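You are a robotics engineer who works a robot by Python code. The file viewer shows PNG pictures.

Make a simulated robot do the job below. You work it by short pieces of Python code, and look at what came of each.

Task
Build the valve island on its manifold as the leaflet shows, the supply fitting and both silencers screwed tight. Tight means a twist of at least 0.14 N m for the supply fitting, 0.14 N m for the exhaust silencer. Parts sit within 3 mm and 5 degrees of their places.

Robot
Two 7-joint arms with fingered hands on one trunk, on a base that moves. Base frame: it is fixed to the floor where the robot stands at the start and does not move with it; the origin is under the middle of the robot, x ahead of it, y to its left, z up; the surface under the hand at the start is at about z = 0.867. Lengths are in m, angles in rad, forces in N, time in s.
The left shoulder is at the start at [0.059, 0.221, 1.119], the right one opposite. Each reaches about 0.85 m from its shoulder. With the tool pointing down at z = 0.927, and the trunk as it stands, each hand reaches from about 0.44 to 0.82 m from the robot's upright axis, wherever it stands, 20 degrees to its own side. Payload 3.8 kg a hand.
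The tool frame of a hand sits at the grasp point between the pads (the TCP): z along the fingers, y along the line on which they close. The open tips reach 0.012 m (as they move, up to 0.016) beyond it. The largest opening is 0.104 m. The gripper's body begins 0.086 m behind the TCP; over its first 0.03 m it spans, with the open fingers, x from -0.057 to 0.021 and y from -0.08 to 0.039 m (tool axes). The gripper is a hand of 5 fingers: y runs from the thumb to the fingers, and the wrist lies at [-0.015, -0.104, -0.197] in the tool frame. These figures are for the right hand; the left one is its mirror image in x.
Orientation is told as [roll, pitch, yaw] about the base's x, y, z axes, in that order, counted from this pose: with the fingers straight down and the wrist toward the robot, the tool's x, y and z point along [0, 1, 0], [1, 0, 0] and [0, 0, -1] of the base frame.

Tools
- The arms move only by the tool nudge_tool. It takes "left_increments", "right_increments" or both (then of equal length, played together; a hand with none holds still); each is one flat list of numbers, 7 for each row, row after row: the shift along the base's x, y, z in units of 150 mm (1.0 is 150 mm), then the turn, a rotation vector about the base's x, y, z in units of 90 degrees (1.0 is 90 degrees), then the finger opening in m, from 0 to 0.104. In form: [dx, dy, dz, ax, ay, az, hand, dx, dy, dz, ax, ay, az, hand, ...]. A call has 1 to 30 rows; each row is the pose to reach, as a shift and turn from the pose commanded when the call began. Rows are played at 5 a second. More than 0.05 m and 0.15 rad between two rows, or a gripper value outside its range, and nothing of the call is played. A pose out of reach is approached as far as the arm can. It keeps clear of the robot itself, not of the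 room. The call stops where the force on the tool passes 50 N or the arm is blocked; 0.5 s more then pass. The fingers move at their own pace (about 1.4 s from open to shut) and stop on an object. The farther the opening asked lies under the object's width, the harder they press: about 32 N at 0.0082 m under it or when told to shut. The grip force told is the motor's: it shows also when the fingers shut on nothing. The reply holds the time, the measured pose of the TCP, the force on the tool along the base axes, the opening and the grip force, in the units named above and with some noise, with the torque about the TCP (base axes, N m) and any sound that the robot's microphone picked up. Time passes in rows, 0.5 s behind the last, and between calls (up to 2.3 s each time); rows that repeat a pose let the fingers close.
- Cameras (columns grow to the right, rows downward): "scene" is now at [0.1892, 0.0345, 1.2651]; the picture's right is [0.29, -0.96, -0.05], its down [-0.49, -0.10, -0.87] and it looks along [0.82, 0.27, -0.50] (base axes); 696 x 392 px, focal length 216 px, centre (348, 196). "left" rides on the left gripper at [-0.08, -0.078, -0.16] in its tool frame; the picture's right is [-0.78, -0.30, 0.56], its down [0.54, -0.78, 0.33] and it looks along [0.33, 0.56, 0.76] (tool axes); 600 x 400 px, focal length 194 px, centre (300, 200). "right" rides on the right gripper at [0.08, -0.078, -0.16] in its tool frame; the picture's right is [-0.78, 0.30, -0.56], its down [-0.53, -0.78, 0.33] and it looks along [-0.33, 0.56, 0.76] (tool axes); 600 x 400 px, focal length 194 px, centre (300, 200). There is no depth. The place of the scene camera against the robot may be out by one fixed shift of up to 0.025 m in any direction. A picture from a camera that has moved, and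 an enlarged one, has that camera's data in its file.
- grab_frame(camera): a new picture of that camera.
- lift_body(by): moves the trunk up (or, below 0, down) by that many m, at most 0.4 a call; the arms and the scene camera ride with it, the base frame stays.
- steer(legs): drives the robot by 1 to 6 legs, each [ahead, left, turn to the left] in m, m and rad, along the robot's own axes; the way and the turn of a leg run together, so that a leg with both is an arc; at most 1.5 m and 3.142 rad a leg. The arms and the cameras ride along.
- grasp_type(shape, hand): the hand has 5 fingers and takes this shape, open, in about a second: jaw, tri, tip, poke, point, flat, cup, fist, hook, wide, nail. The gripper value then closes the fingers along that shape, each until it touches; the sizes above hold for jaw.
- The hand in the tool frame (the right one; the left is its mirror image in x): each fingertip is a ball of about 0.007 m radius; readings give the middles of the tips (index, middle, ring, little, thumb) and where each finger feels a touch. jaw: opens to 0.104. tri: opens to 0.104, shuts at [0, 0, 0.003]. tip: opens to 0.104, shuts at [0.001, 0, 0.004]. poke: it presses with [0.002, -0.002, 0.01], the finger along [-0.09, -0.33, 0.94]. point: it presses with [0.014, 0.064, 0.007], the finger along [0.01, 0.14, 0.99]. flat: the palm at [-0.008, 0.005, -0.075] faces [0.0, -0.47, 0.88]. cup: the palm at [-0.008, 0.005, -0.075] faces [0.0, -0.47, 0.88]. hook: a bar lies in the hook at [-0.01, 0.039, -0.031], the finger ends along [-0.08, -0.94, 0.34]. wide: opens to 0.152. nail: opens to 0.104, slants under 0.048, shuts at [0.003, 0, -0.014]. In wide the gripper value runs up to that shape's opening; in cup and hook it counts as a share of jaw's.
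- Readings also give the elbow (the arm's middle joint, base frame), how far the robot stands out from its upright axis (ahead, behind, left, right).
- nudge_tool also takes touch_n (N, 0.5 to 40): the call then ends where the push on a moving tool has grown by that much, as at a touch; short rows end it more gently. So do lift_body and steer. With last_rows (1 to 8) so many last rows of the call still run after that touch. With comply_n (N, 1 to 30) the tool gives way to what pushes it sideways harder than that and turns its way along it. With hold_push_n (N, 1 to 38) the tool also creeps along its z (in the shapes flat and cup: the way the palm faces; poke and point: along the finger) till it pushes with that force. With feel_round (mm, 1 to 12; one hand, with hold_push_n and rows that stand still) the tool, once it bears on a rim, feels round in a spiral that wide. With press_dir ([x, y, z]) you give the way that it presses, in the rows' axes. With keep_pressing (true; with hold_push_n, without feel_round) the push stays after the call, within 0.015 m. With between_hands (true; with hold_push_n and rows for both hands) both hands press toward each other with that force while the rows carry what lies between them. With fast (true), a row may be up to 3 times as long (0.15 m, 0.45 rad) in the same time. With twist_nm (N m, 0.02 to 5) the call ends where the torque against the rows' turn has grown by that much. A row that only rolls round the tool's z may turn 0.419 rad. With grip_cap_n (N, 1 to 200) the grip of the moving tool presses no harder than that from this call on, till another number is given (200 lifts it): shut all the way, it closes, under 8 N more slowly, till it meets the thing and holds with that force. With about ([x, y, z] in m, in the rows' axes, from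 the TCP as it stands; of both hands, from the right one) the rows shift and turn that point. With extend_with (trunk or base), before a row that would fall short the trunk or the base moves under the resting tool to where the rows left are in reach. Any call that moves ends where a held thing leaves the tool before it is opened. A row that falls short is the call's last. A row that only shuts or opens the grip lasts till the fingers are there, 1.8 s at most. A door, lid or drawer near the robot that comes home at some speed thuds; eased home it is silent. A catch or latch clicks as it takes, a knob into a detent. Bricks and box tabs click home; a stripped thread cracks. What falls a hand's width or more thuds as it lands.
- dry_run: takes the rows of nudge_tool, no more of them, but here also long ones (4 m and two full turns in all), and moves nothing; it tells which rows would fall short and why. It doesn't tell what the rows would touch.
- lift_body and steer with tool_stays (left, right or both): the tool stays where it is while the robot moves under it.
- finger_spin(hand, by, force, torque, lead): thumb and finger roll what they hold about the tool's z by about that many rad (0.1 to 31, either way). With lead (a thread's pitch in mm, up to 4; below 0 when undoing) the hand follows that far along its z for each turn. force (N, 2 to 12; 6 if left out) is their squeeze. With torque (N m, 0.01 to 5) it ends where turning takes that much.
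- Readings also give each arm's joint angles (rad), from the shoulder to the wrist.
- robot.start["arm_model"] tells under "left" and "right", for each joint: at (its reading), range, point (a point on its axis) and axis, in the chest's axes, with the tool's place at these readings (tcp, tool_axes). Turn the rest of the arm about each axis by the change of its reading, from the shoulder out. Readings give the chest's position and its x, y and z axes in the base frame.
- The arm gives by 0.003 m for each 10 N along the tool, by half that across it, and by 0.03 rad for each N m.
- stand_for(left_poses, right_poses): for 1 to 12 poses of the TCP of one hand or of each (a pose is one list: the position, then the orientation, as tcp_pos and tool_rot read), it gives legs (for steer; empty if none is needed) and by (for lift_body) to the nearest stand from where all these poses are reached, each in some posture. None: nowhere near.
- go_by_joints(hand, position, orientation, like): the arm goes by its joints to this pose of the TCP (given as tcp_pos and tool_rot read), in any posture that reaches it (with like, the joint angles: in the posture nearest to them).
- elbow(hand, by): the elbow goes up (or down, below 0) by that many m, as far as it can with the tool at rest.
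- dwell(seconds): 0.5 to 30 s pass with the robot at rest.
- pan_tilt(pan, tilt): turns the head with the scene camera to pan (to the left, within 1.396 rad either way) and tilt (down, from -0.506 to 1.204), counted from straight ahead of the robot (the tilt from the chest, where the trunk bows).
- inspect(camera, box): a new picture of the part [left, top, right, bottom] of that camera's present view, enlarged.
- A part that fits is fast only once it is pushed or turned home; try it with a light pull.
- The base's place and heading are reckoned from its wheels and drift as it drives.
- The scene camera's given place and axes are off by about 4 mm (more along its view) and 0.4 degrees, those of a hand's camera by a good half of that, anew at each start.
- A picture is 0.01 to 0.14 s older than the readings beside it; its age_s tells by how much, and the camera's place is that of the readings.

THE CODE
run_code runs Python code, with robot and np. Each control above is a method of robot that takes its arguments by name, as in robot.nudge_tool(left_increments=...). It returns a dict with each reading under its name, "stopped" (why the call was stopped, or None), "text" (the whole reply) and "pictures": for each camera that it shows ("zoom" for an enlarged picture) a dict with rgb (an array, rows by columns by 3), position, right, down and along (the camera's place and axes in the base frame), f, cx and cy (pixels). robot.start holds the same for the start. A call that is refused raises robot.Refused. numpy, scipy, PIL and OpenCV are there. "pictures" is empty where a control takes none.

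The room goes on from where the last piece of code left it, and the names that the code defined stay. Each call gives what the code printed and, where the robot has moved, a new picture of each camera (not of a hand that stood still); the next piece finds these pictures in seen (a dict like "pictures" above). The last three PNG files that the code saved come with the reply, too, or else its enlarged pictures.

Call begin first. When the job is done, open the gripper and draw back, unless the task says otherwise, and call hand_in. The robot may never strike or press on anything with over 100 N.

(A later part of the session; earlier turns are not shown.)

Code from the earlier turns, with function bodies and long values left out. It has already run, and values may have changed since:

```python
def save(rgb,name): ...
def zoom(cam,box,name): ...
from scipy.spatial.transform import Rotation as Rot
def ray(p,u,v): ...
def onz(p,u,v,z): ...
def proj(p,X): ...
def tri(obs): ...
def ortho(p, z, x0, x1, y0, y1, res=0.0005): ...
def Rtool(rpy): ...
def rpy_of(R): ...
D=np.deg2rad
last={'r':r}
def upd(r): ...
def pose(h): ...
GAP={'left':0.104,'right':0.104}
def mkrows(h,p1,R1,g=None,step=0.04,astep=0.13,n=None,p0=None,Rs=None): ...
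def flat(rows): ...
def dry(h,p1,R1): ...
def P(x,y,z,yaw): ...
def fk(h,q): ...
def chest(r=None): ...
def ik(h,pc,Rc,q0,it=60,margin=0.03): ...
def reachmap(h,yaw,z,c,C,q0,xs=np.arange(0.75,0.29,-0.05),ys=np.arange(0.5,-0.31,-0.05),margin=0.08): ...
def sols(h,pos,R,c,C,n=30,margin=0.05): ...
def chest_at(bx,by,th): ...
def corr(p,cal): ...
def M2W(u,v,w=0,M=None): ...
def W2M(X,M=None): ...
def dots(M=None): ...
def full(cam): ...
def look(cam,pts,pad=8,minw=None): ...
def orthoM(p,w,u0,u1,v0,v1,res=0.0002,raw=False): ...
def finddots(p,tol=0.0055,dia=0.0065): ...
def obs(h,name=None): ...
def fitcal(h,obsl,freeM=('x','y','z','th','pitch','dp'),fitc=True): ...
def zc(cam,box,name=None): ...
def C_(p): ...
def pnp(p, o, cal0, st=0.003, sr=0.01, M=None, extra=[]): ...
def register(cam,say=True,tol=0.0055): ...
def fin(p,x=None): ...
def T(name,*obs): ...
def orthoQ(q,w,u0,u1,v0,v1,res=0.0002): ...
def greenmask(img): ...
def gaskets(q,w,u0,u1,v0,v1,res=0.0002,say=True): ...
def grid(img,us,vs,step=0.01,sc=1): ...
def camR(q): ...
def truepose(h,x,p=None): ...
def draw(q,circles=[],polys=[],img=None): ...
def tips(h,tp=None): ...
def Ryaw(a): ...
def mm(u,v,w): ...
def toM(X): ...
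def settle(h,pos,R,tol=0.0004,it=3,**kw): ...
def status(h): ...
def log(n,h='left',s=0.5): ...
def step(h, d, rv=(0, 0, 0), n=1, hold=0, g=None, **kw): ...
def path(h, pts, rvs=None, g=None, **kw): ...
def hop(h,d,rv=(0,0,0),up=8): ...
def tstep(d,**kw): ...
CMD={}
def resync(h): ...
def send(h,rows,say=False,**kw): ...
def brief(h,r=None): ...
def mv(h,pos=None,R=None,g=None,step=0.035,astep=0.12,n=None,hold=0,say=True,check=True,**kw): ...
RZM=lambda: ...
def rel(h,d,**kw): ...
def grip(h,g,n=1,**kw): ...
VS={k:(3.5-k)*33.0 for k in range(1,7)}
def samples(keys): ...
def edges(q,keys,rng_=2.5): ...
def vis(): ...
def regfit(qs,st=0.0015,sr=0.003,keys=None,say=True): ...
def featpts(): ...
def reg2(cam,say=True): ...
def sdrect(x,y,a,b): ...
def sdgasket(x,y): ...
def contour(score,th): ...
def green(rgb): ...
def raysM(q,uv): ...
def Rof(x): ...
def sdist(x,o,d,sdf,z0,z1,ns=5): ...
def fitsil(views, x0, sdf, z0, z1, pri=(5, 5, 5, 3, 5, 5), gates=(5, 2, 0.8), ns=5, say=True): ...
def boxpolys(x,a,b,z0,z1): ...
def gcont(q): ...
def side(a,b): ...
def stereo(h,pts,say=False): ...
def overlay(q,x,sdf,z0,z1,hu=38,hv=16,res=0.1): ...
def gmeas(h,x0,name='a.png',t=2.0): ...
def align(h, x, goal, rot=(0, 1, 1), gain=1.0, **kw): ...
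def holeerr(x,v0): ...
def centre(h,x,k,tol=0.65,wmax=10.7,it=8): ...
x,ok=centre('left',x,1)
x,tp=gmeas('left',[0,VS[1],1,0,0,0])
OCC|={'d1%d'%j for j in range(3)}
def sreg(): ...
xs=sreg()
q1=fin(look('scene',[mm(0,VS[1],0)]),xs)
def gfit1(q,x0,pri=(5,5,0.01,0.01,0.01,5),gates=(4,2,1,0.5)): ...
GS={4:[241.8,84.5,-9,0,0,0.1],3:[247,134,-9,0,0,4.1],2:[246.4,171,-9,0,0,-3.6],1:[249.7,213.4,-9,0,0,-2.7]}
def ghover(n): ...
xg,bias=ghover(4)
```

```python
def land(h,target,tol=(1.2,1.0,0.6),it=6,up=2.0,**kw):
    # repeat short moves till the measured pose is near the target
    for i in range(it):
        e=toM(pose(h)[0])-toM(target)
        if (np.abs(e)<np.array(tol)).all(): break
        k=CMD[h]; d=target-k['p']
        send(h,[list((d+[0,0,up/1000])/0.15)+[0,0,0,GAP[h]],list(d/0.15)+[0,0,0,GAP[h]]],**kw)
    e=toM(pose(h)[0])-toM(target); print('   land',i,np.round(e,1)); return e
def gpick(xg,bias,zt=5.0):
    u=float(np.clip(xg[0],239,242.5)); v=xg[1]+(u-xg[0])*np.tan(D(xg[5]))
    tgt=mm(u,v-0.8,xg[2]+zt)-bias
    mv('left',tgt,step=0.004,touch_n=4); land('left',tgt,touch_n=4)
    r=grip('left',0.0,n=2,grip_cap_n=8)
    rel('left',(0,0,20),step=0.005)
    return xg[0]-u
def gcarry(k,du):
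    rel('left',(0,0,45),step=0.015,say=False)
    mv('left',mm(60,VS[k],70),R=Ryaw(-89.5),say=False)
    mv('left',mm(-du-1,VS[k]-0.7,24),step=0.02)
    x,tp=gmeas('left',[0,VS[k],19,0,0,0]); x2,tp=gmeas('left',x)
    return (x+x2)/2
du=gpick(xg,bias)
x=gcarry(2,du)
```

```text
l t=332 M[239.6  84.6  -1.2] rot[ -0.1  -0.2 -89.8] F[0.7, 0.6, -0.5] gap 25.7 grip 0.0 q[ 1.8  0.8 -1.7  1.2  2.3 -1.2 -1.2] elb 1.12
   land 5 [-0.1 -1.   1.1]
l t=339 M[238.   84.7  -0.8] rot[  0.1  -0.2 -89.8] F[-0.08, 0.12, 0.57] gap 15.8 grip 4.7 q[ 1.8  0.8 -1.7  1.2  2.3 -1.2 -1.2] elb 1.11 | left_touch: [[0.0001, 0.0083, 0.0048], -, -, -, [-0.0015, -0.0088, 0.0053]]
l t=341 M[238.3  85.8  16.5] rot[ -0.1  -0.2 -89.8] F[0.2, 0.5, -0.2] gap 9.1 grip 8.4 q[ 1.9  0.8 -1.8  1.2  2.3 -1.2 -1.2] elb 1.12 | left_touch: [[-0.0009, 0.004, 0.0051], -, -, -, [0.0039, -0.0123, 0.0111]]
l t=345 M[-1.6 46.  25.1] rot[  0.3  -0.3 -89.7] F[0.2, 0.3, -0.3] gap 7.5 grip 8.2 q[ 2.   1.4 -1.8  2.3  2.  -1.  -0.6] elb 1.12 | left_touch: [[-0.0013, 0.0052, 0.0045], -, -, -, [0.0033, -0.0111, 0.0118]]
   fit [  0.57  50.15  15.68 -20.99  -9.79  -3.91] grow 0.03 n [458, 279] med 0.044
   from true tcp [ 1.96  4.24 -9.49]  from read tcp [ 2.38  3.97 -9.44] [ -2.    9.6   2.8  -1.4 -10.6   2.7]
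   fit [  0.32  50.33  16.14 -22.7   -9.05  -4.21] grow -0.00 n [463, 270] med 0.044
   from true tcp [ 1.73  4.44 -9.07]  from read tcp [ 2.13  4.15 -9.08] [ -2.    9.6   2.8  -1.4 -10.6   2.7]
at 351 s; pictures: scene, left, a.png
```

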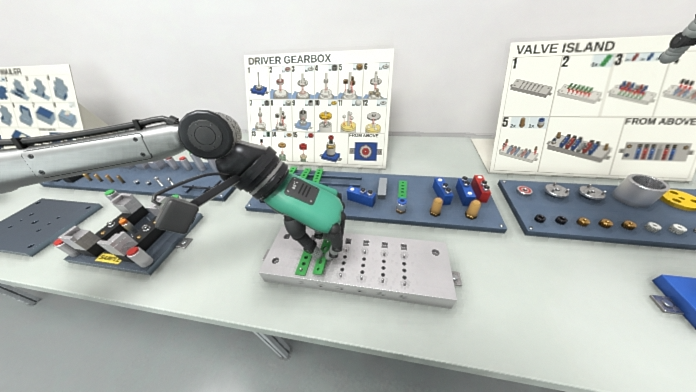

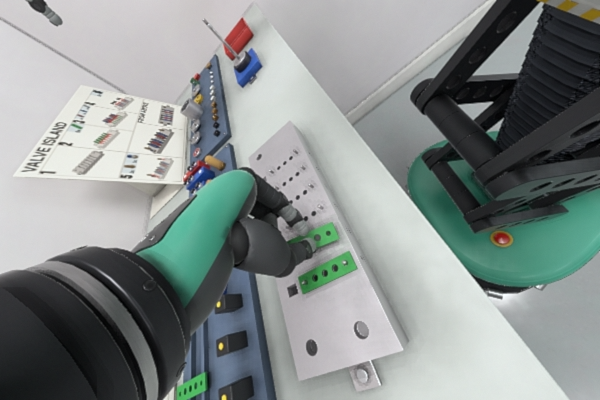

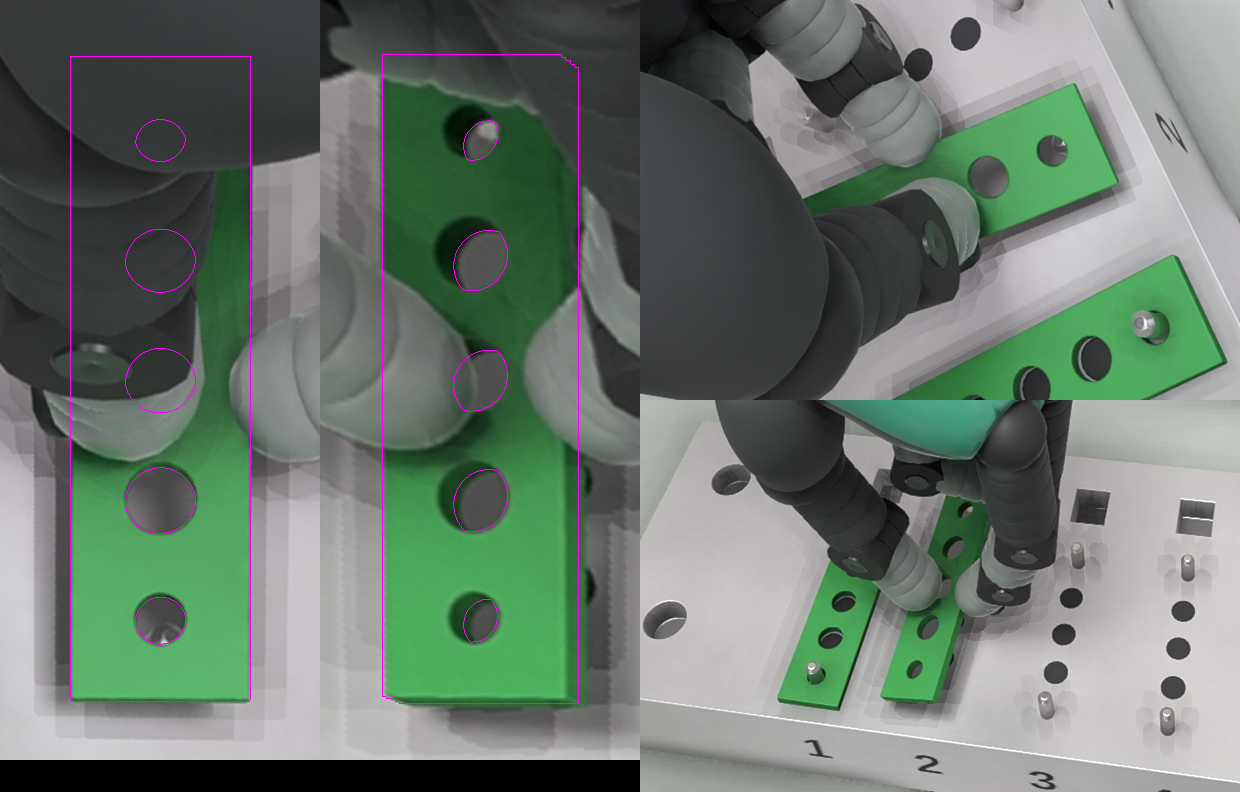

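```python
def align(h,x,goal,thr=0.35,**kw):
    pm,Rm=pose(h); goal=np.array(goal,float)
    dR=RZM()@Rof(goal)@Rof(x).T@RZM().T; arm=mm(*x[:3])-pm
    if Rot.from_matrix(dR).magnitude()<D(thr): return mv(h,mm(*goal[:3])-arm,**kw)
    return mv(h,mm(*goal[:3])-dR@arm,R=dR@Rm,**kw)
align('left',x,[0,VS[2],18,-10,0,0],astep=0.05)
x,tp=gmeas('left',[0,VS[2],18,-10,0,0]); x2,tp=gmeas('left',x); x=(x+x2)/2
```

```text
l t=355 M[-0.1 43.1 26.2] rot[ -7.8  12.3 -85.2] F[0.9, 0.0, -0.3] gap 8.1 grip 8.5 q[ 2.1  1.2 -1.8  2.2  2.  -1.1 -0.4] elb 1.14 | left_touch: [[-0.0005, 0.0054, 0.0057], -, -, -, [0.0039, -0.0114, 0.0104]]
   fit [  0.26  47.44  17.47 -10.81  -0.6   -0.09] grow -0.03 n [462, 340] med 0.033
   from true tcp [-1.16  5.46 -7.46]  from read tcp [ 0.45  4.39 -8.65] [ -2.    9.6   2.8  -1.4 -10.6   2.7]
   fit [  0.37  47.5   17.19 -10.67  -0.78  -0.04] grow -0.02 n [462, 347] med 0.040
   from true tcp [-1.09  5.44 -7.7 ]  from read tcp [ 0.56  4.45 -8.93] [ -2.    9.6   2.8  -1.4 -10.6   2.7]
at 361 s; pictures: scene, left, a.png
```

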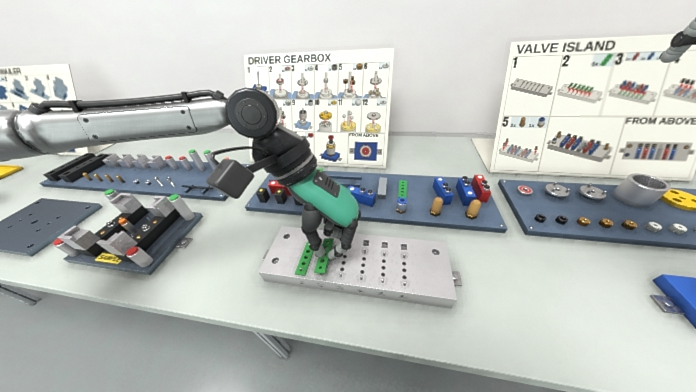

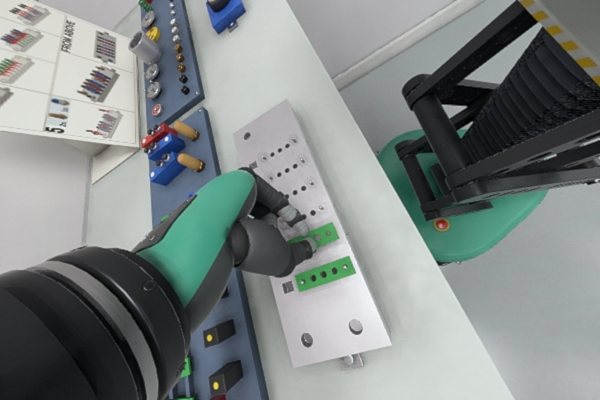

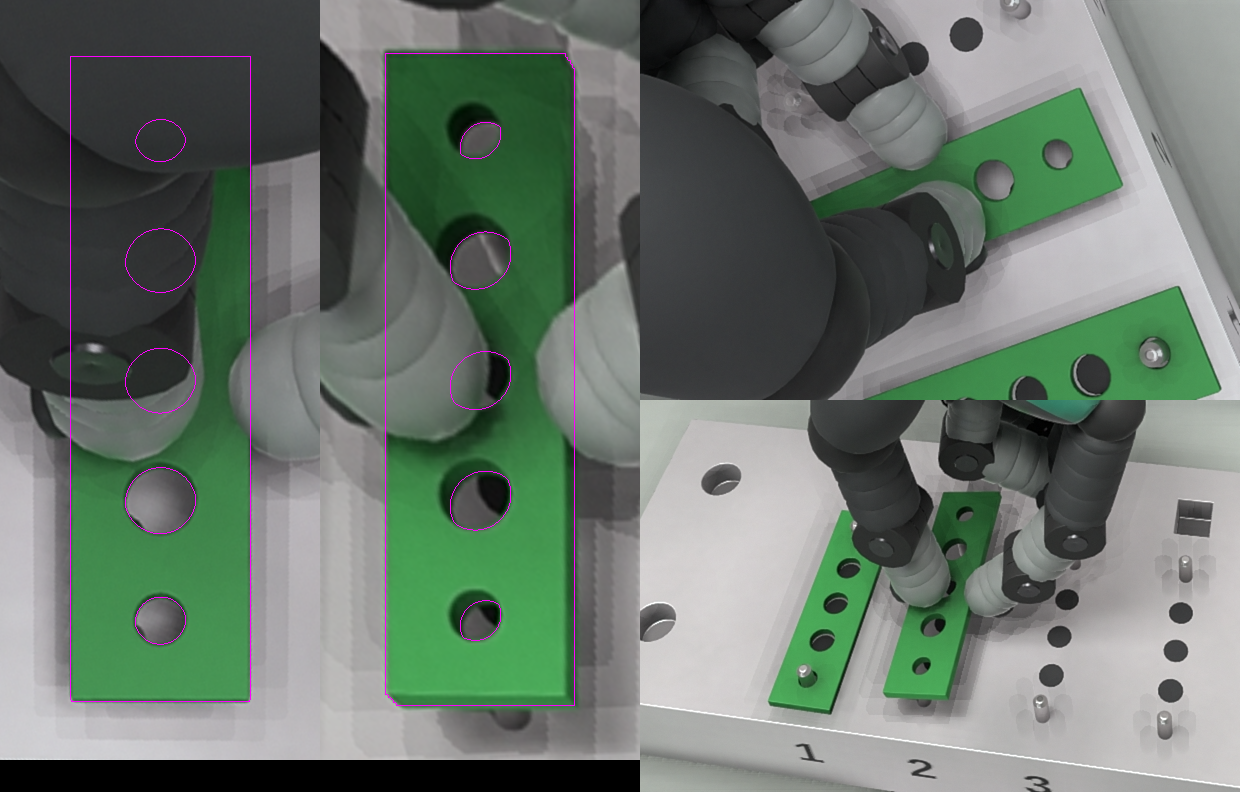

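```python
def shift(h,x,goal,**kw):
    return mv(h,pose(h)[0]+mm(*goal)-mm(*x[:3]),**kw)
def lower(h,x,k,wgoal=5.0,touch=3):
    off=toM(pose(h)[0])-x[:3]
    mv(h,mm(*(np.array([0,VS[k],wgoal])+off)),step=0.0012,touch_n=touch)
    x0=x.copy(); x0[:3]=toM(pose(h)[0])-off
    return gmeas(h,x0)[0]
shift('left',x,[0,VS[2],13],step=0.003)
x,tp=gmeas('left',np.r_[0,VS[2],13,x[3:]]); print(holeerr(x,VS[2]))
x=lower('left',x,2); print(holeerr(x,VS[2]))
```

```text
l t=364 M[-0.2 43.  21.7] rot[ -7.8  12.3 -85.2] F[0.6, -0.4, -0.2] gap 8.1 grip 8.0 q[ 2.1  1.2 -1.9  2.2  1.9 -1.1 -0.4] elb 1.15 | left_touch: [[-0.0009, 0.0051, 0.005], -, -, -, [0.0044, -0.0115, 0.0111]]
   fit [ -0.31  48.8   12.76 -10.61  -0.84  -0.03] grow -0.02 n [467, 337] med 0.050
   from true tcp [-0.67  5.64 -7.22]  from read tcp [-0.22  5.76 -9.06] [ -2.    9.6   2.8  -1.4 -10.6   2.7]
[array([-0.31, -0.69, 12.41]), array([-0.32, -0.71, 13.1 ])]
l t=369 M[ 0.1 44.6 12.1] rot[ -7.8  12.1 -85.3] F[-1.5, -0.4, 1.6] gap 7.7 grip 7.8 q[ 2.   1.2 -1.9  2.2  1.9 -1.1 -0.4] elb 1.14 | left_touch: [[-0.0004, 0.0045, 0.0066], -, -, -, [0.0038, -0.0117, 0.0107]]
   fit [  0.62  49.61   4.53 -11.63  -0.21  -0.46] grow -0.04 n [461, 306] med 0.042
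   from true tcp [ 0.36  5.1  -7.32]  from read tcp [ 0.32  5.11 -7.49] [ -1.7   8.4   3.1  -1.4 -10.8   3.4]
[array([0.62, 0.31, 4.44]), array([ 0.62, -0.08,  4.62])]
at 371 s; pictures: scene, left, a.png
```

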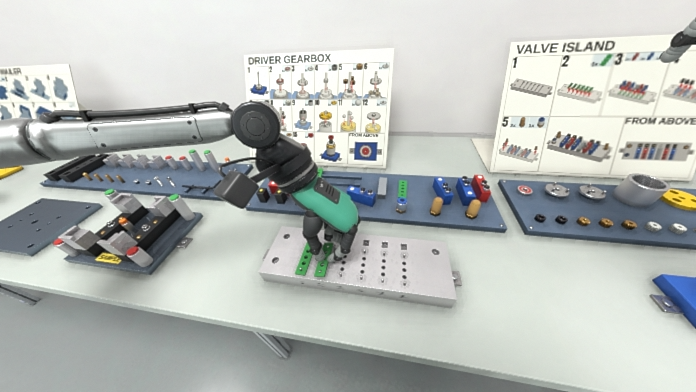

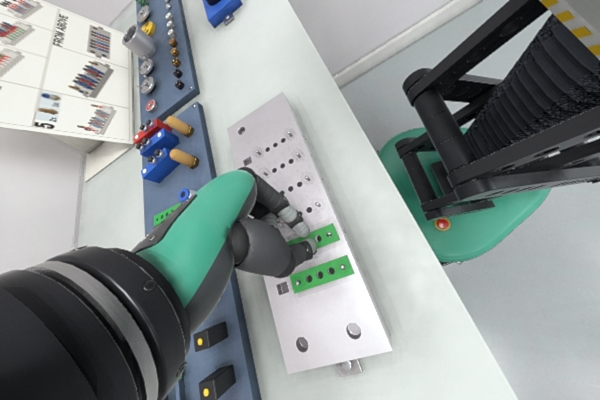

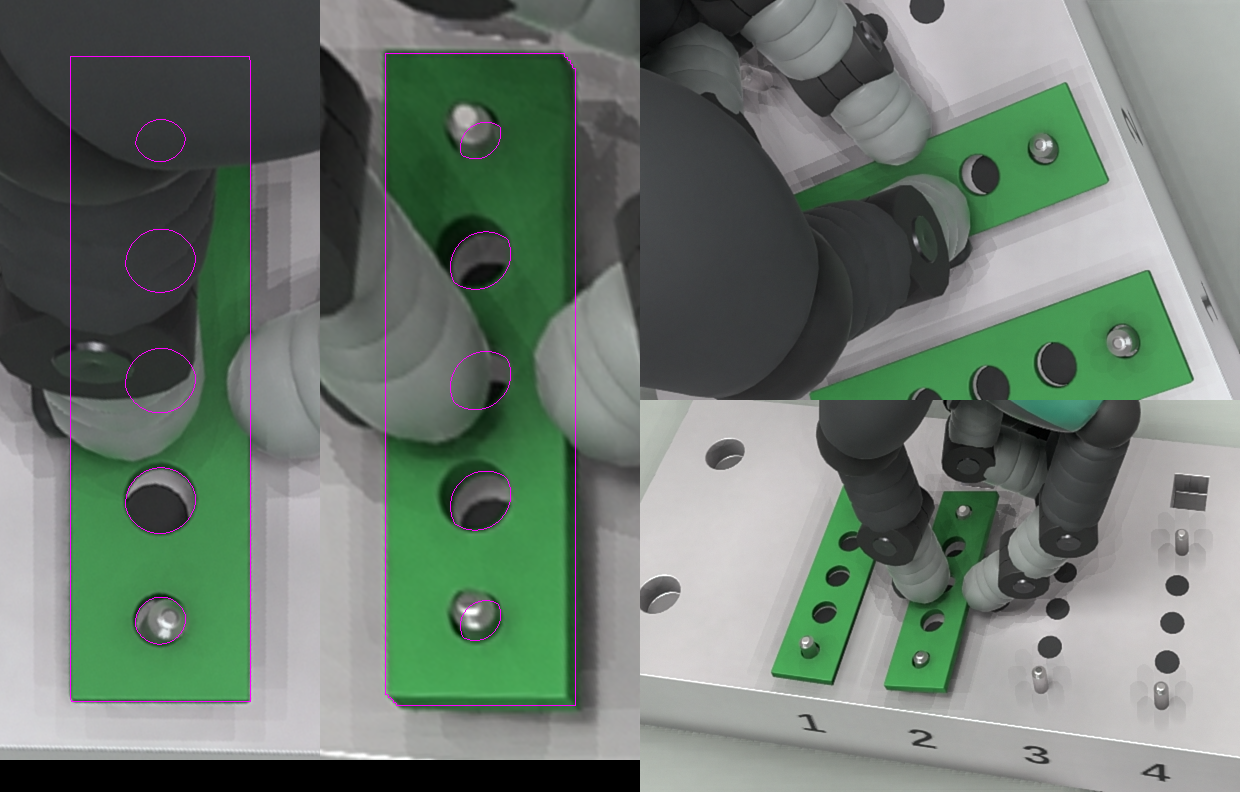

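```python
grip('left',0.021,n=2)
rel('left',(0,0,30),step=0.008,say=False)
OCC|={'d2%d'%j for j in range(3)}
mv('left',mm(70,85,70),R=Ryaw(-90))
q1=fin(look('scene',[mm(0,VS[2],0)]),sreg()); save(q1['rgb'],'b.png')
xg,bias=ghover(3)
```

```text
l t=375 M[ 2.6 44.7 15.5] rot[ -7.7  12.  -85.2] F[-1.13, 0.22, 3.26] gap 23.0 grip 0.2 q[ 2.   1.2 -1.9  2.2  1.9 -1.1 -0.4] elb 1.14 | left_touch: [[-0.0028, 0.0175, 0.0125], -, -, -, -]
l t=378 M[72.4 83.9 69.5] rot[ -0.2  -0.1 -90.3] F[0.2, 0.3, 1.4] gap 21.2 grip 0.0 q[ 2.   1.3 -1.8  2.   2.2 -1.2 -0.8] elb 1.14
l t=382 M[241.3 133.9  14.9] rot[  0.2  -0.3 -86.1] F[0.3, -0.1, 0.3] gap 25.7 grip 0.0 q[ 1.9  0.9 -1.7  1.2  2.3 -1.2 -1.2] elb 1.12
   edges 179 inl 173 med 0.051 x [-0.74 -1.71  1.77] [-0.17 -0.21  0.19]
   fit [245.8  133.12  -6.68   0.39  -0.33   4.07] grow 0.04 n [642, 139] med 0.034
   bias [ 1.6  -2.01  0.01]
at 384 s; pictures: scene, left, b.png, a.png
```

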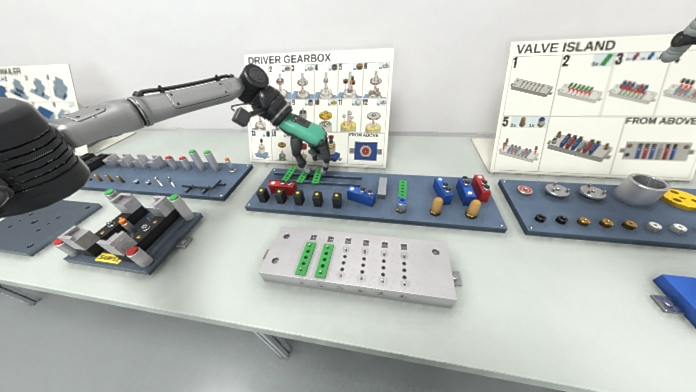

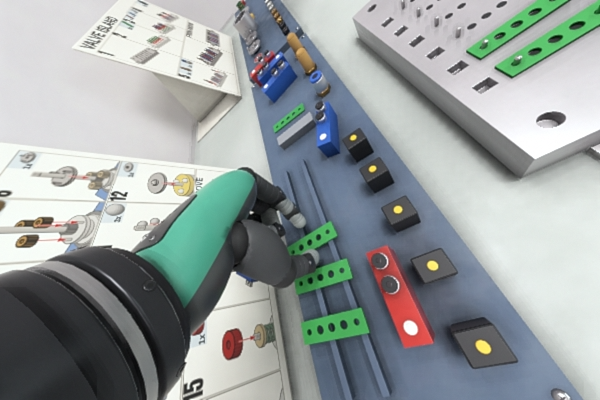

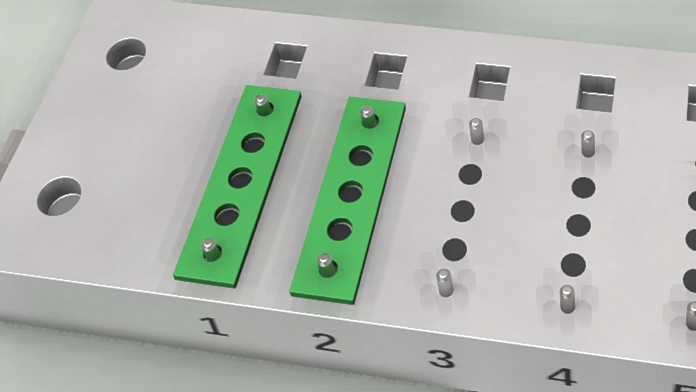

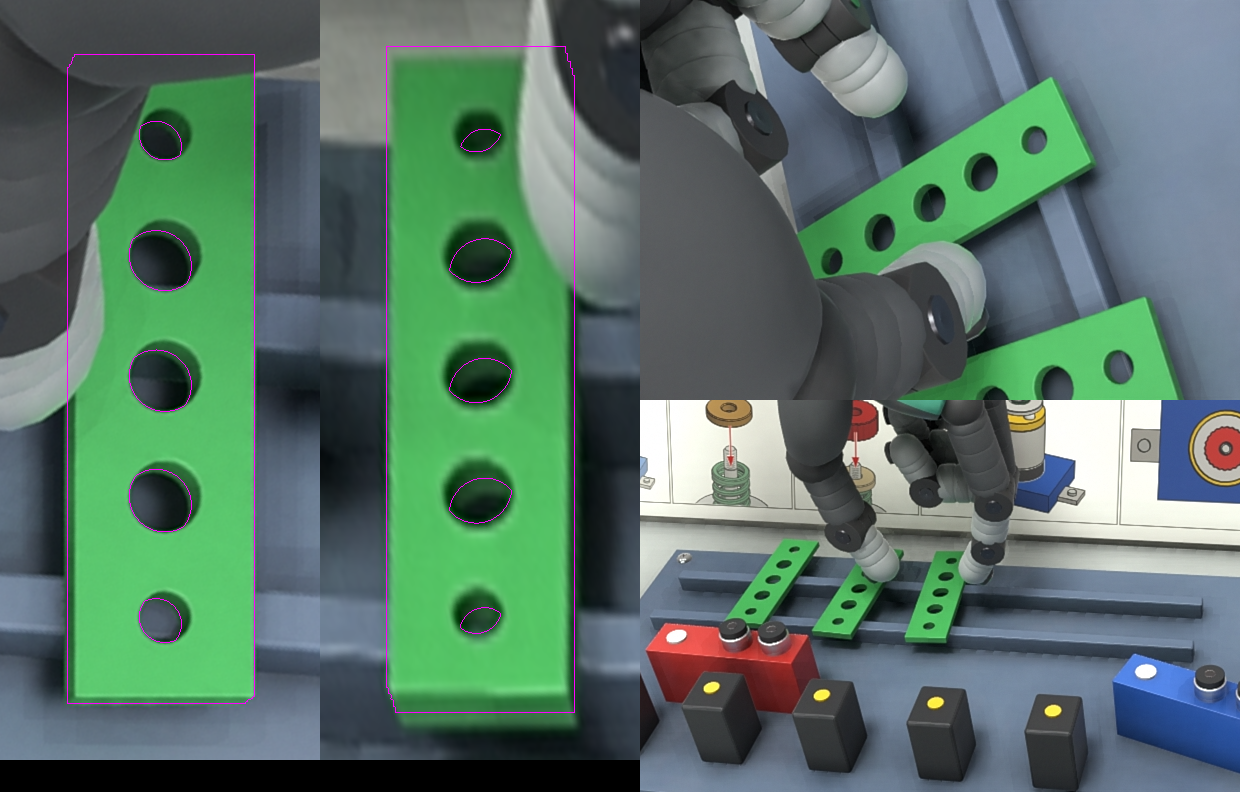

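```python
rel('left',(0,0,40),step=0.015,say=False)
xg,bias=ghover(1)
```

```text
l t=390 M[240.3 214.2  13.8] rot[  0.3   0.3 -92.4] F[-0.2, 0.2, 0.4] gap 25.7 grip 0.1 q[ 1.8  0.9 -1.7  0.9  2.3 -1.5 -1.5] elb 1.12
   edges 146 inl 140 med 0.035 x [-0.53 -1.94  2.03] [-0.19 -0.05 -0.  ]
   fit [247.96 212.93  -6.88   0.52   0.44  -2.83] grow 0.00 n [611, 123] med 0.037
   bias [ 0.66 -2.23 -0.64]
at 392 s; pictures: scene, left, a.png
```

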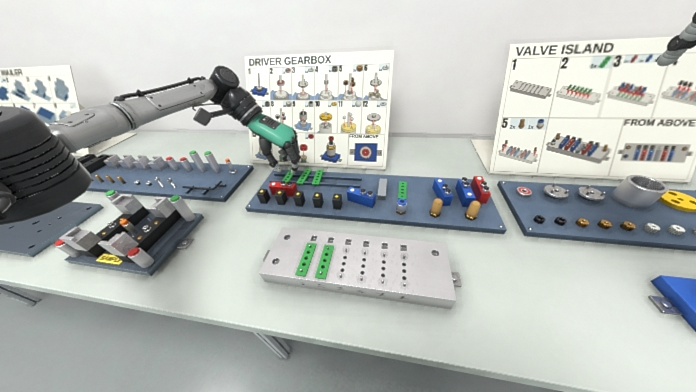

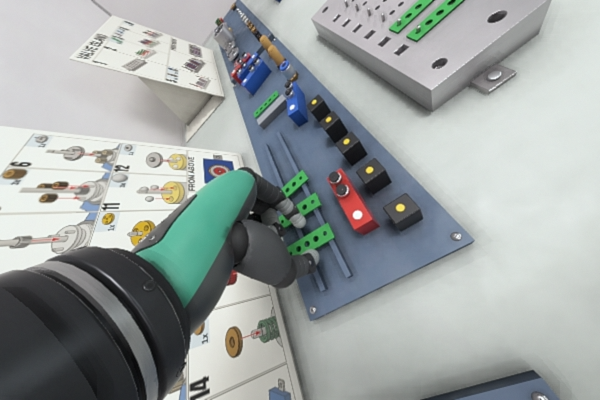

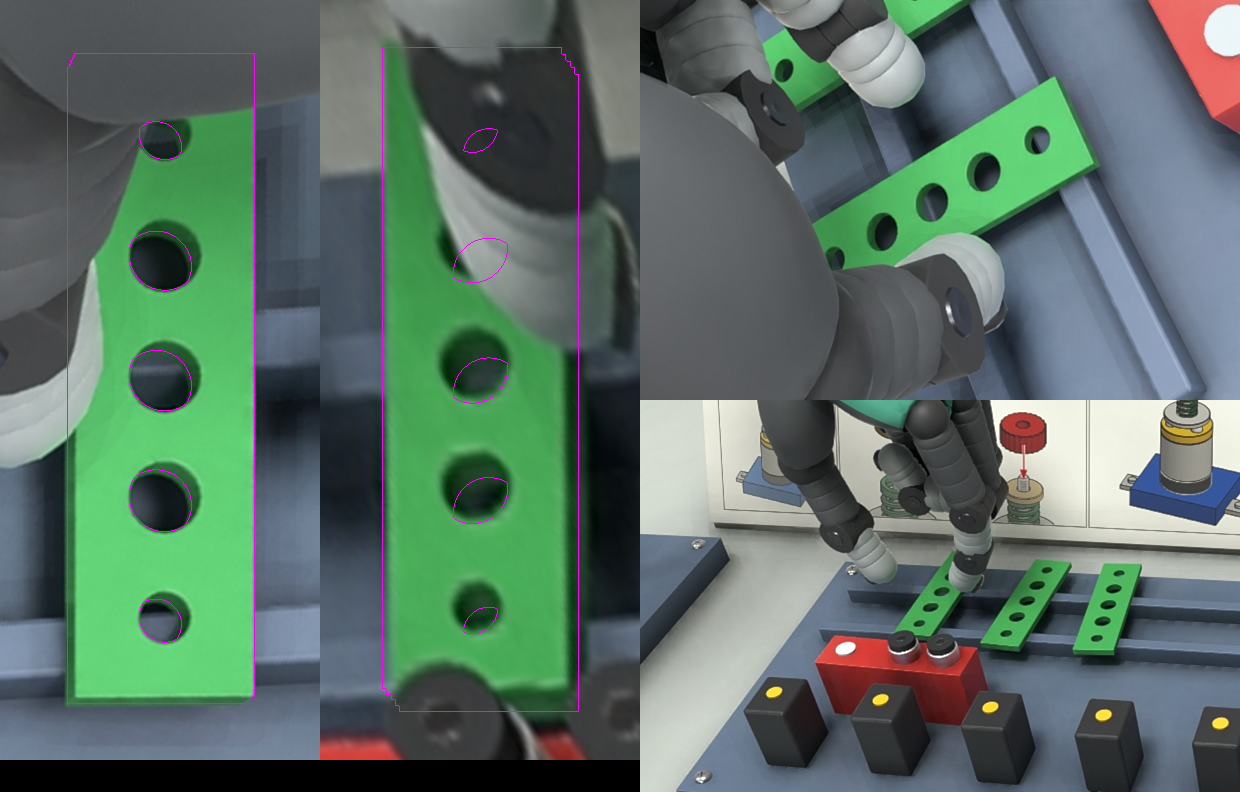

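```python
def gpick(xg,bias,zt=3.7,dv=-0.8):
    u=float(np.clip(xg[0],239,242.0)); v=xg[1]+(u-xg[0])*np.tan(D(xg[5]))
    tgt=mm(u,v+dv,xg[2]+zt)-bias
    mv('left',tgt,step=0.004,touch_n=4,say=False); e=land('left',tgt,tol=(1.8,1.5,0.6),it=8,touch_n=4)
    if e[2]>0.9: raise RuntimeError('too high')
    r=grip('left',0.0,n=5,grip_cap_n=8)
    rel('left',(0,0,20),step=0.005)
    return xg[0]-u
du=gpick(xg,bias)
x=gcarry(3,du)
```

```text
land 1 [-0.3 -0.2 -0. ]
l t=398 M[241.2 214.6  -2.1] rot[  0.3   0.3 -92.4] F[-0.2, 0.09, 0.79] gap 13.2 grip 8.2 q[ 1.8  0.9 -1.7  0.9  2.3 -1.4 -1.5] elb 1.11 | left_touch: [[-0.0012, 0.0073, 0.0034], -, -, -, [0.0003, -0.011, 0.0049]]
l t=399 M[243.2 212.8  16.2] rot[  0.3   0.3 -92.4] F[0.6, 0.2, -0.3] gap 9.3 grip 8.4 q[ 1.8  0.9 -1.7  0.9  2.3 -1.5 -1.5] elb 1.12 | left_touch: [[-0.0008, 0.0021, 0.0048], -, -, -, [0.0028, -0.0125, 0.0101]]
l t=404 M[-7.5 13.7 25.6] rot[ -0.2   0.2 -89.9] F[0.4, 0.3, 0.7] gap 8.6 grip 8.1 q[ 2.   1.3 -1.8  2.3  1.9 -0.9 -0.5] elb 1.13 | left_touch: [[-0.001, 0.0028, 0.0047], -, -, -, [0.0041, -0.0133, 0.0113]]
   fit [ -1.08  17.83  18.32 -18.55 -10.33   5.52] grow -0.01 n [89, 113] med 0.189
   from true tcp [ 7.16  1.36 -7.04]  from read tcp [ 6.69  2.75 -7.3 ] [ -1.8   7.1   3.2  -1.  -12.5   1.8]
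   fit [ -1.19  17.95  18.73 -18.97 -11.44   5.66] grow -0.19 n [94, 126] med 0.148
   from true tcp [ 7.16  1.59 -6.69]  from read tcp [ 6.79  2.94 -6.99] [ -1.8   7.1   3.2  -1.  -12.5   1.8]
at 411 s; pictures: scene, left, a.png
```

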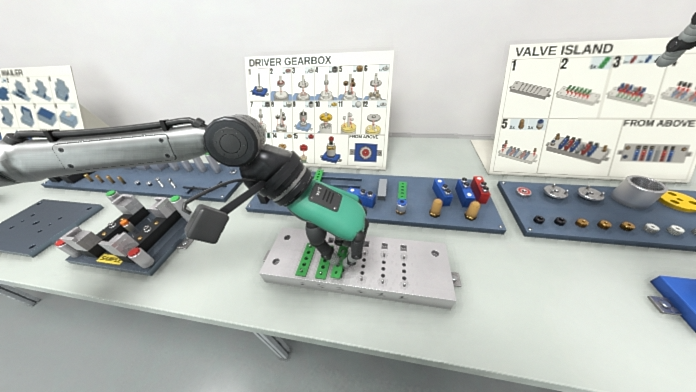

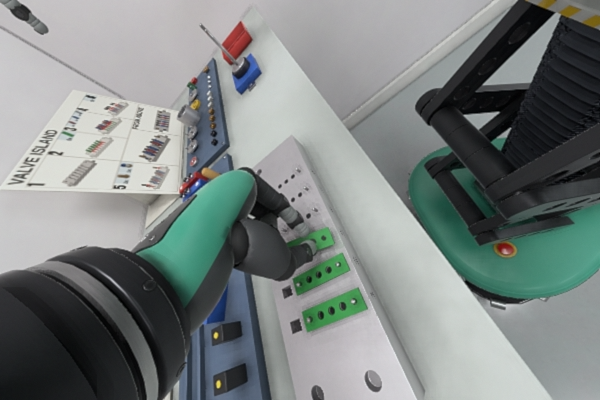

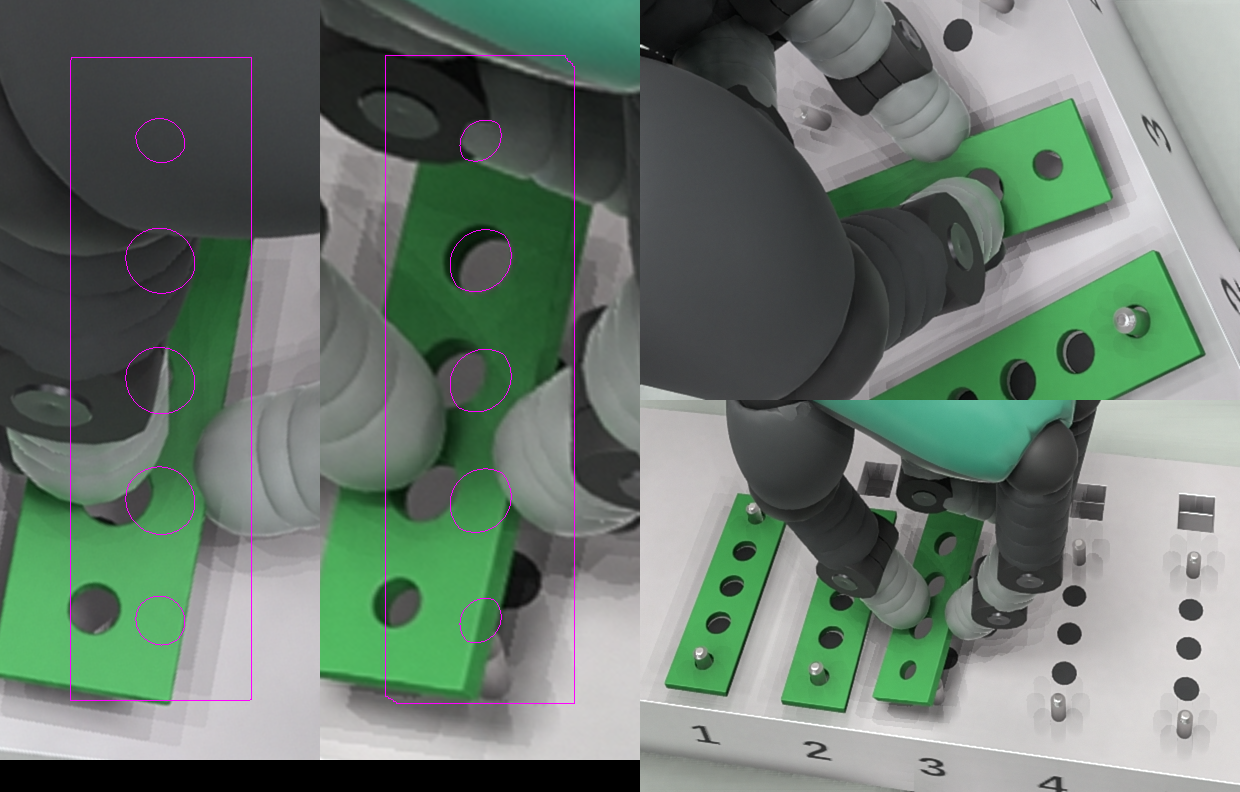

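```python
def inl(vw,x,sdf,z0,z1,tol=0.25):
    return sum(int((np.abs(sdist(x,*raysM(q,uv),sdf,z0,z1))<tol).sum()) for q,uv in vw)
def gmeas(h,x0,name='a.png',t=2.0,alts=()):
    a,b,tp=stereo(h,[mm(x0[0]+s*34,x0[1]+t_*12,x0[2]) for s in (-1,1) for t_ in (-1,1)])
    vw=[(a,gcont(a)),(b,gcont(b))]; best=None
    for dx in [np.zeros(6)]+[np.array(d_,float) for d_ in alts]:
        x=fitsil(vw,np.array(x0)+dx,sdgasket,-t/2,t/2,gates=(5,2,1,0.5),pri=(5,5,5,5,5,5),say=False); n=inl(vw,x,sdgasket,-t/2,t/2)
        if best is None or n>best[0]: best=(n,x)
    n,x=best
    save(side(side(overlay(a,x,sdgasket,-t/2,t/2),overlay(b,x,sdgasket,-t/2,t/2)),np.vstack([a['rgb'],b['rgb'][:,48:648]])),name)
    print('   gasket',np.round(x,2),'inl',n,'from read tcp',np.round(x[:3]-toM(pose(h)[0]),2))
    return x,tp
ALT=[(0,3,-4,-22,-9,-4),(0,2,-3,-22,-9,0),(0,4,-4,-20,-12,-8),(0,3,-4,-20,0,-4),(2,3,-4,-25,-5,-4)]
x,tp=gmeas('left',[0,VS[3],20,0,0,0],alts=ALT)
x2,tp=gmeas('left',x); x=(x+x2)/2
```

```text
gasket [ -0.88  20.17  17.73 -21.44 -10.33  -5.75] inl 1195 from read tcp [ 7.1   5.16 -7.99]
   gasket [ -0.93  20.15  17.69 -23.13  -9.31  -6.17] inl 1175 from read tcp [ 7.05  5.14 -8.03]
at 419 s; pictures: scene, a.png
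```

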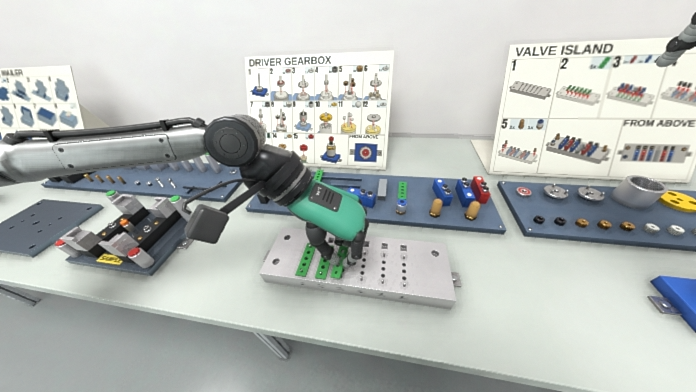

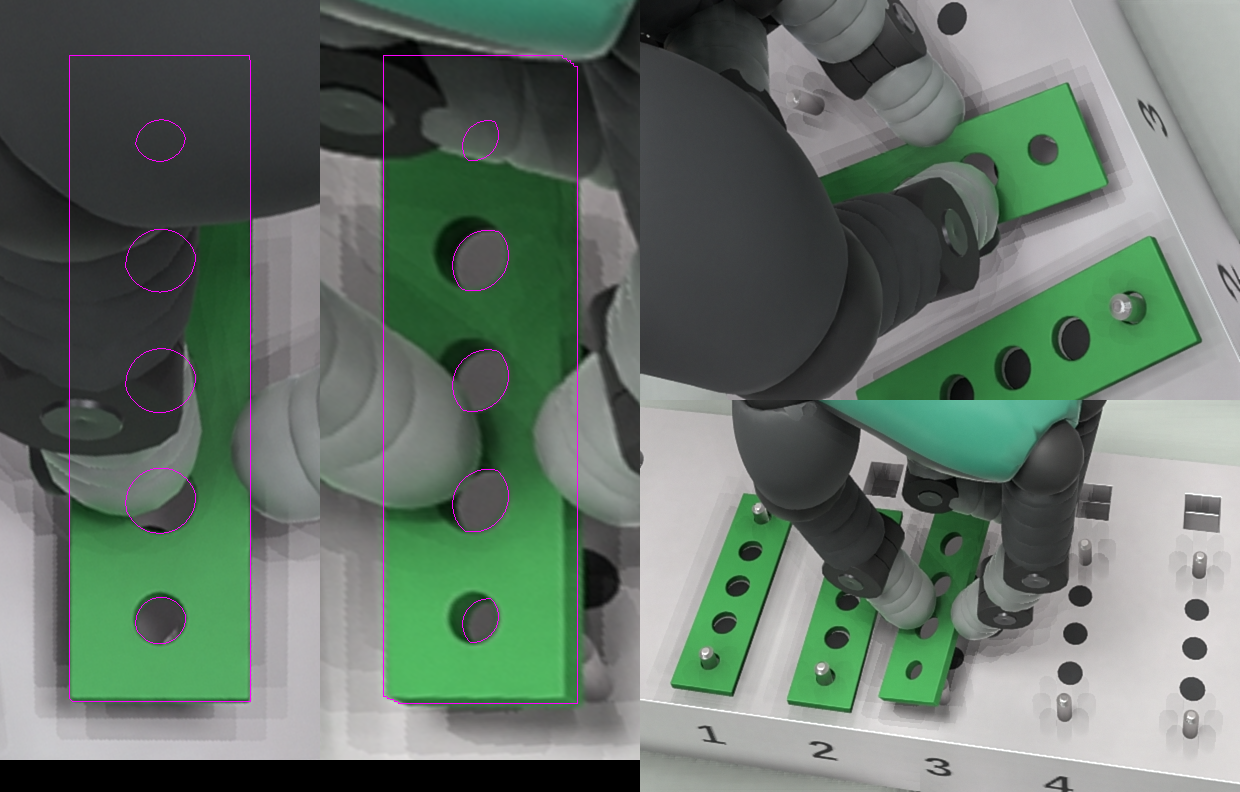

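```python
def gplace(x,k,roll=-10):
    align('left',x,[0,VS[k],18,roll,0,0],astep=0.05,say=False)
    x,tp=gmeas('left',[0,VS[k],18,roll,0,0]); x2,tp=gmeas('left',x); x=(x+x2)/2
    if abs(x[5])>0.7 or abs(x[4])>1.5: align('left',x,[0,VS[k],13,x[3],0,0],step=0.003,say=False)
    else: shift('left',x,[0,VS[k],13],step=0.003,say=False)
    x,tp=gmeas('left',np.r_[0,VS[k],13,x[3],0,0])
    if np.hypot(x[0],x[1]-VS[k])>1.0:
        shift('left',x,[0,VS[k],12.5],n=1,say=False); x,tp=gmeas('left',np.r_[0,VS[k],12.5,x[3:]])
    x=lower('left',x,k); print(holeerr(x,VS[k])); return x
x=gplace(x,3)
```

```text
gasket [  0.68  16.38  22.91 -11.75  -0.13  -0.09] inl 934 from read tcp [ 4.47  6.44 -2.21]
   gasket [  1.45  17.15  19.14 -13.43   0.14  -0.34] inl 1166 from read tcp [ 5.15  7.32 -6.68]
   gasket [  0.34  17.77  11.21 -10.37  -1.41  -0.15] inl 1173 from read tcp [ 5.34  7.88 -7.01]
   gasket [  0.74  17.77  11.95 -12.21  -0.29  -0.25] inl 1147 from read tcp [ 5.57  8.91 -7.07]
l t=442 M[-6.7  7.5 12.6] rot[ -8.8  13.3 -83.8] F[0.2, -0.3, -0.3] gap 7.0 grip 7.3 q[ 2.   1.  -1.8  2.2  1.9 -1.1 -0.2] elb 1.15 | left_touch: [[-0.0009, 0.0023, 0.0053], -, -, -, [0.0048, -0.0141, 0.0109]]
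   gasket [  0.04  16.72   5.9  -14.51  -3.32  -0.32] inl 1102 from read tcp [ 6.56  9.26 -6.42]
[array([0.08, 0.35, 4.51]), array([-0.  ,  0.08,  7.29])]
at 444 s; pictures: scene, left, a.png
```

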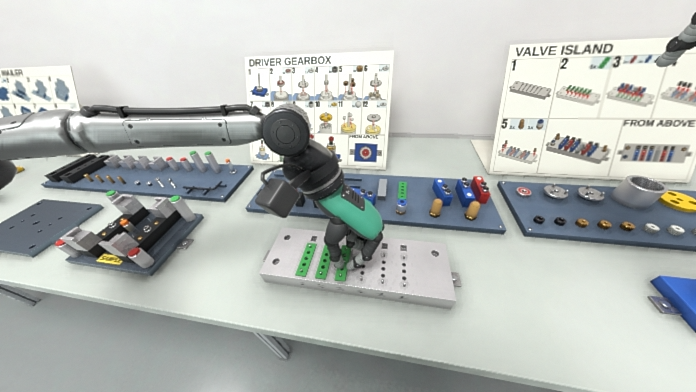

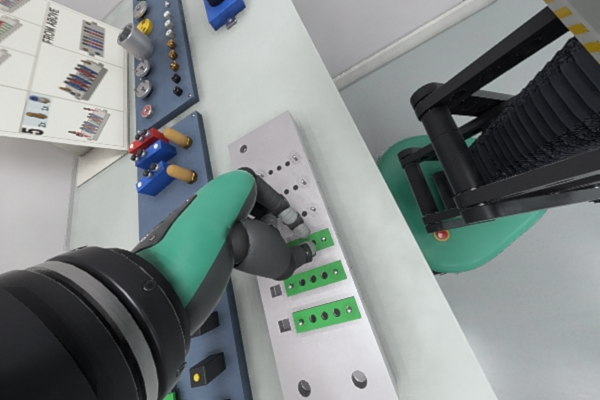

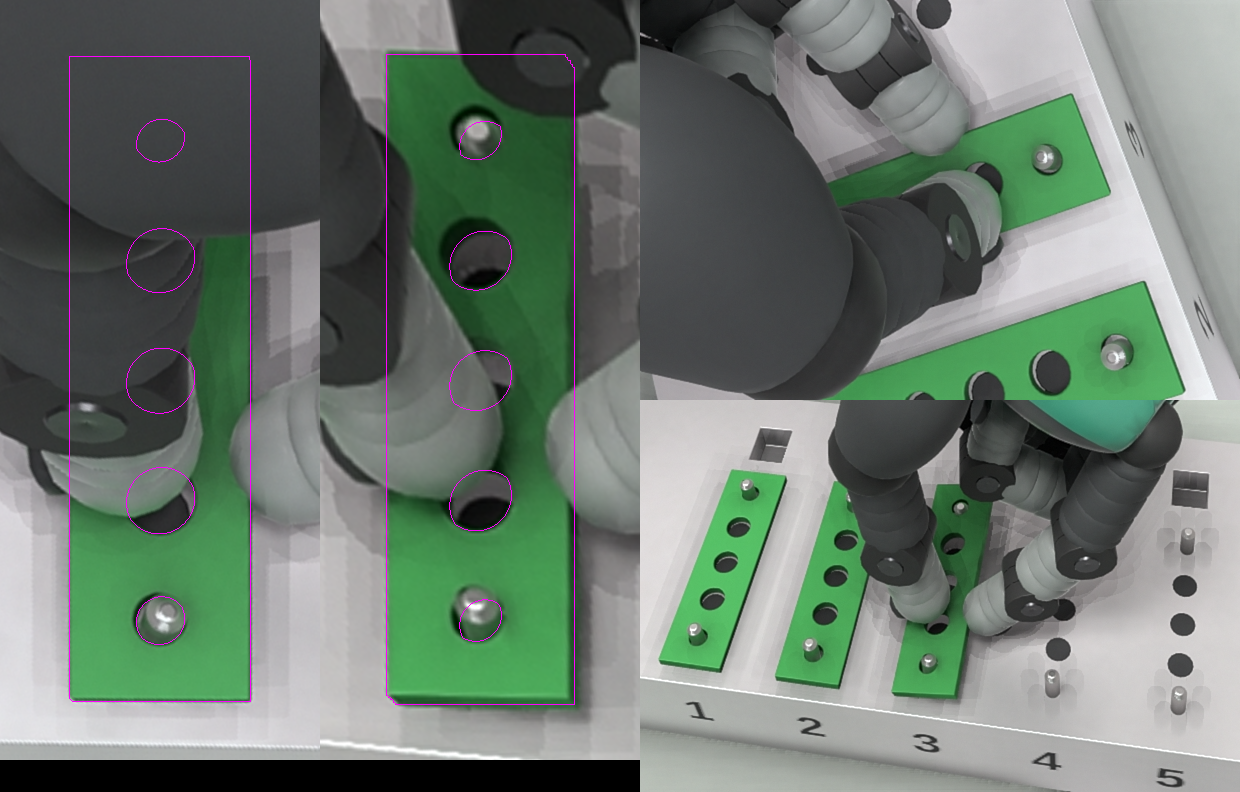

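```python
def grelease(k):
    global OCC
    grip('left',0.021,n=2)
    rel('left',(0,0,30),step=0.008,say=False)
    OCC|={'d%d%d'%(k,j) for j in range(3)}
    mv('left',mm(80,85,70),R=Ryaw(-90),say=False)
    q1=fin(look('scene',[mm(0,VS[k],0)]),sreg()); save(q1['rgb'],'b.png')
grelease(3)
xg,bias=ghover(2)
grip('left',0.021,n=2); print(last['r']['left_fingertips'])
```

```text
l t=448 M[-5.5  8.4 15.7] rot[ -8.7  13.2 -83.9] F[-0.36, 0.72, 2.66] gap 24.5 grip 0.1 q[ 2.   1.  -1.8  2.2  1.9 -1.1 -0.2] elb 1.15 | left_touch: [[-0.0015, 0.018, 0.0115], -, -, -, -]
l t=454 M[241.6 173.1  15.3] rot[  0.1   0.  -93.2] F[-0.4, 0.0, 0.0] gap 24.3 grip 0.0 q[ 1.8  0.9 -1.7  1.   2.3 -1.4 -1.4] elb 1.12
   edges 162 inl 159 med 0.05 x [ 0.05 -1.77  0.48] [-0.23  0.06 -0.01]
   fit [244.97 170.83  -7.15   0.68   0.02  -3.65] grow 0.04 n [653, 159] med 0.040
   bias [-0.56 -0.92 -0.05]
l t=460 M[241.6 172.9  15.4] rot[  0.1   0.  -93.2] F[0.39, -0.14, -0.27] gap 20.0 grip 0.1 q[ 1.8  0.9 -1.7  1.   2.3 -1.4 -1.4] elb 1.12
[[0.0001, 0.0172, 0.0035], [0.0094, -0.0038, -0.0473], [0.0249, -0.0072, -0.055], [0.0362, -0.0073, -0.0617], [0.0001, -0.0183, 0.0031]]
at 460 s; pictures: scene, left, b.png, a.png
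```

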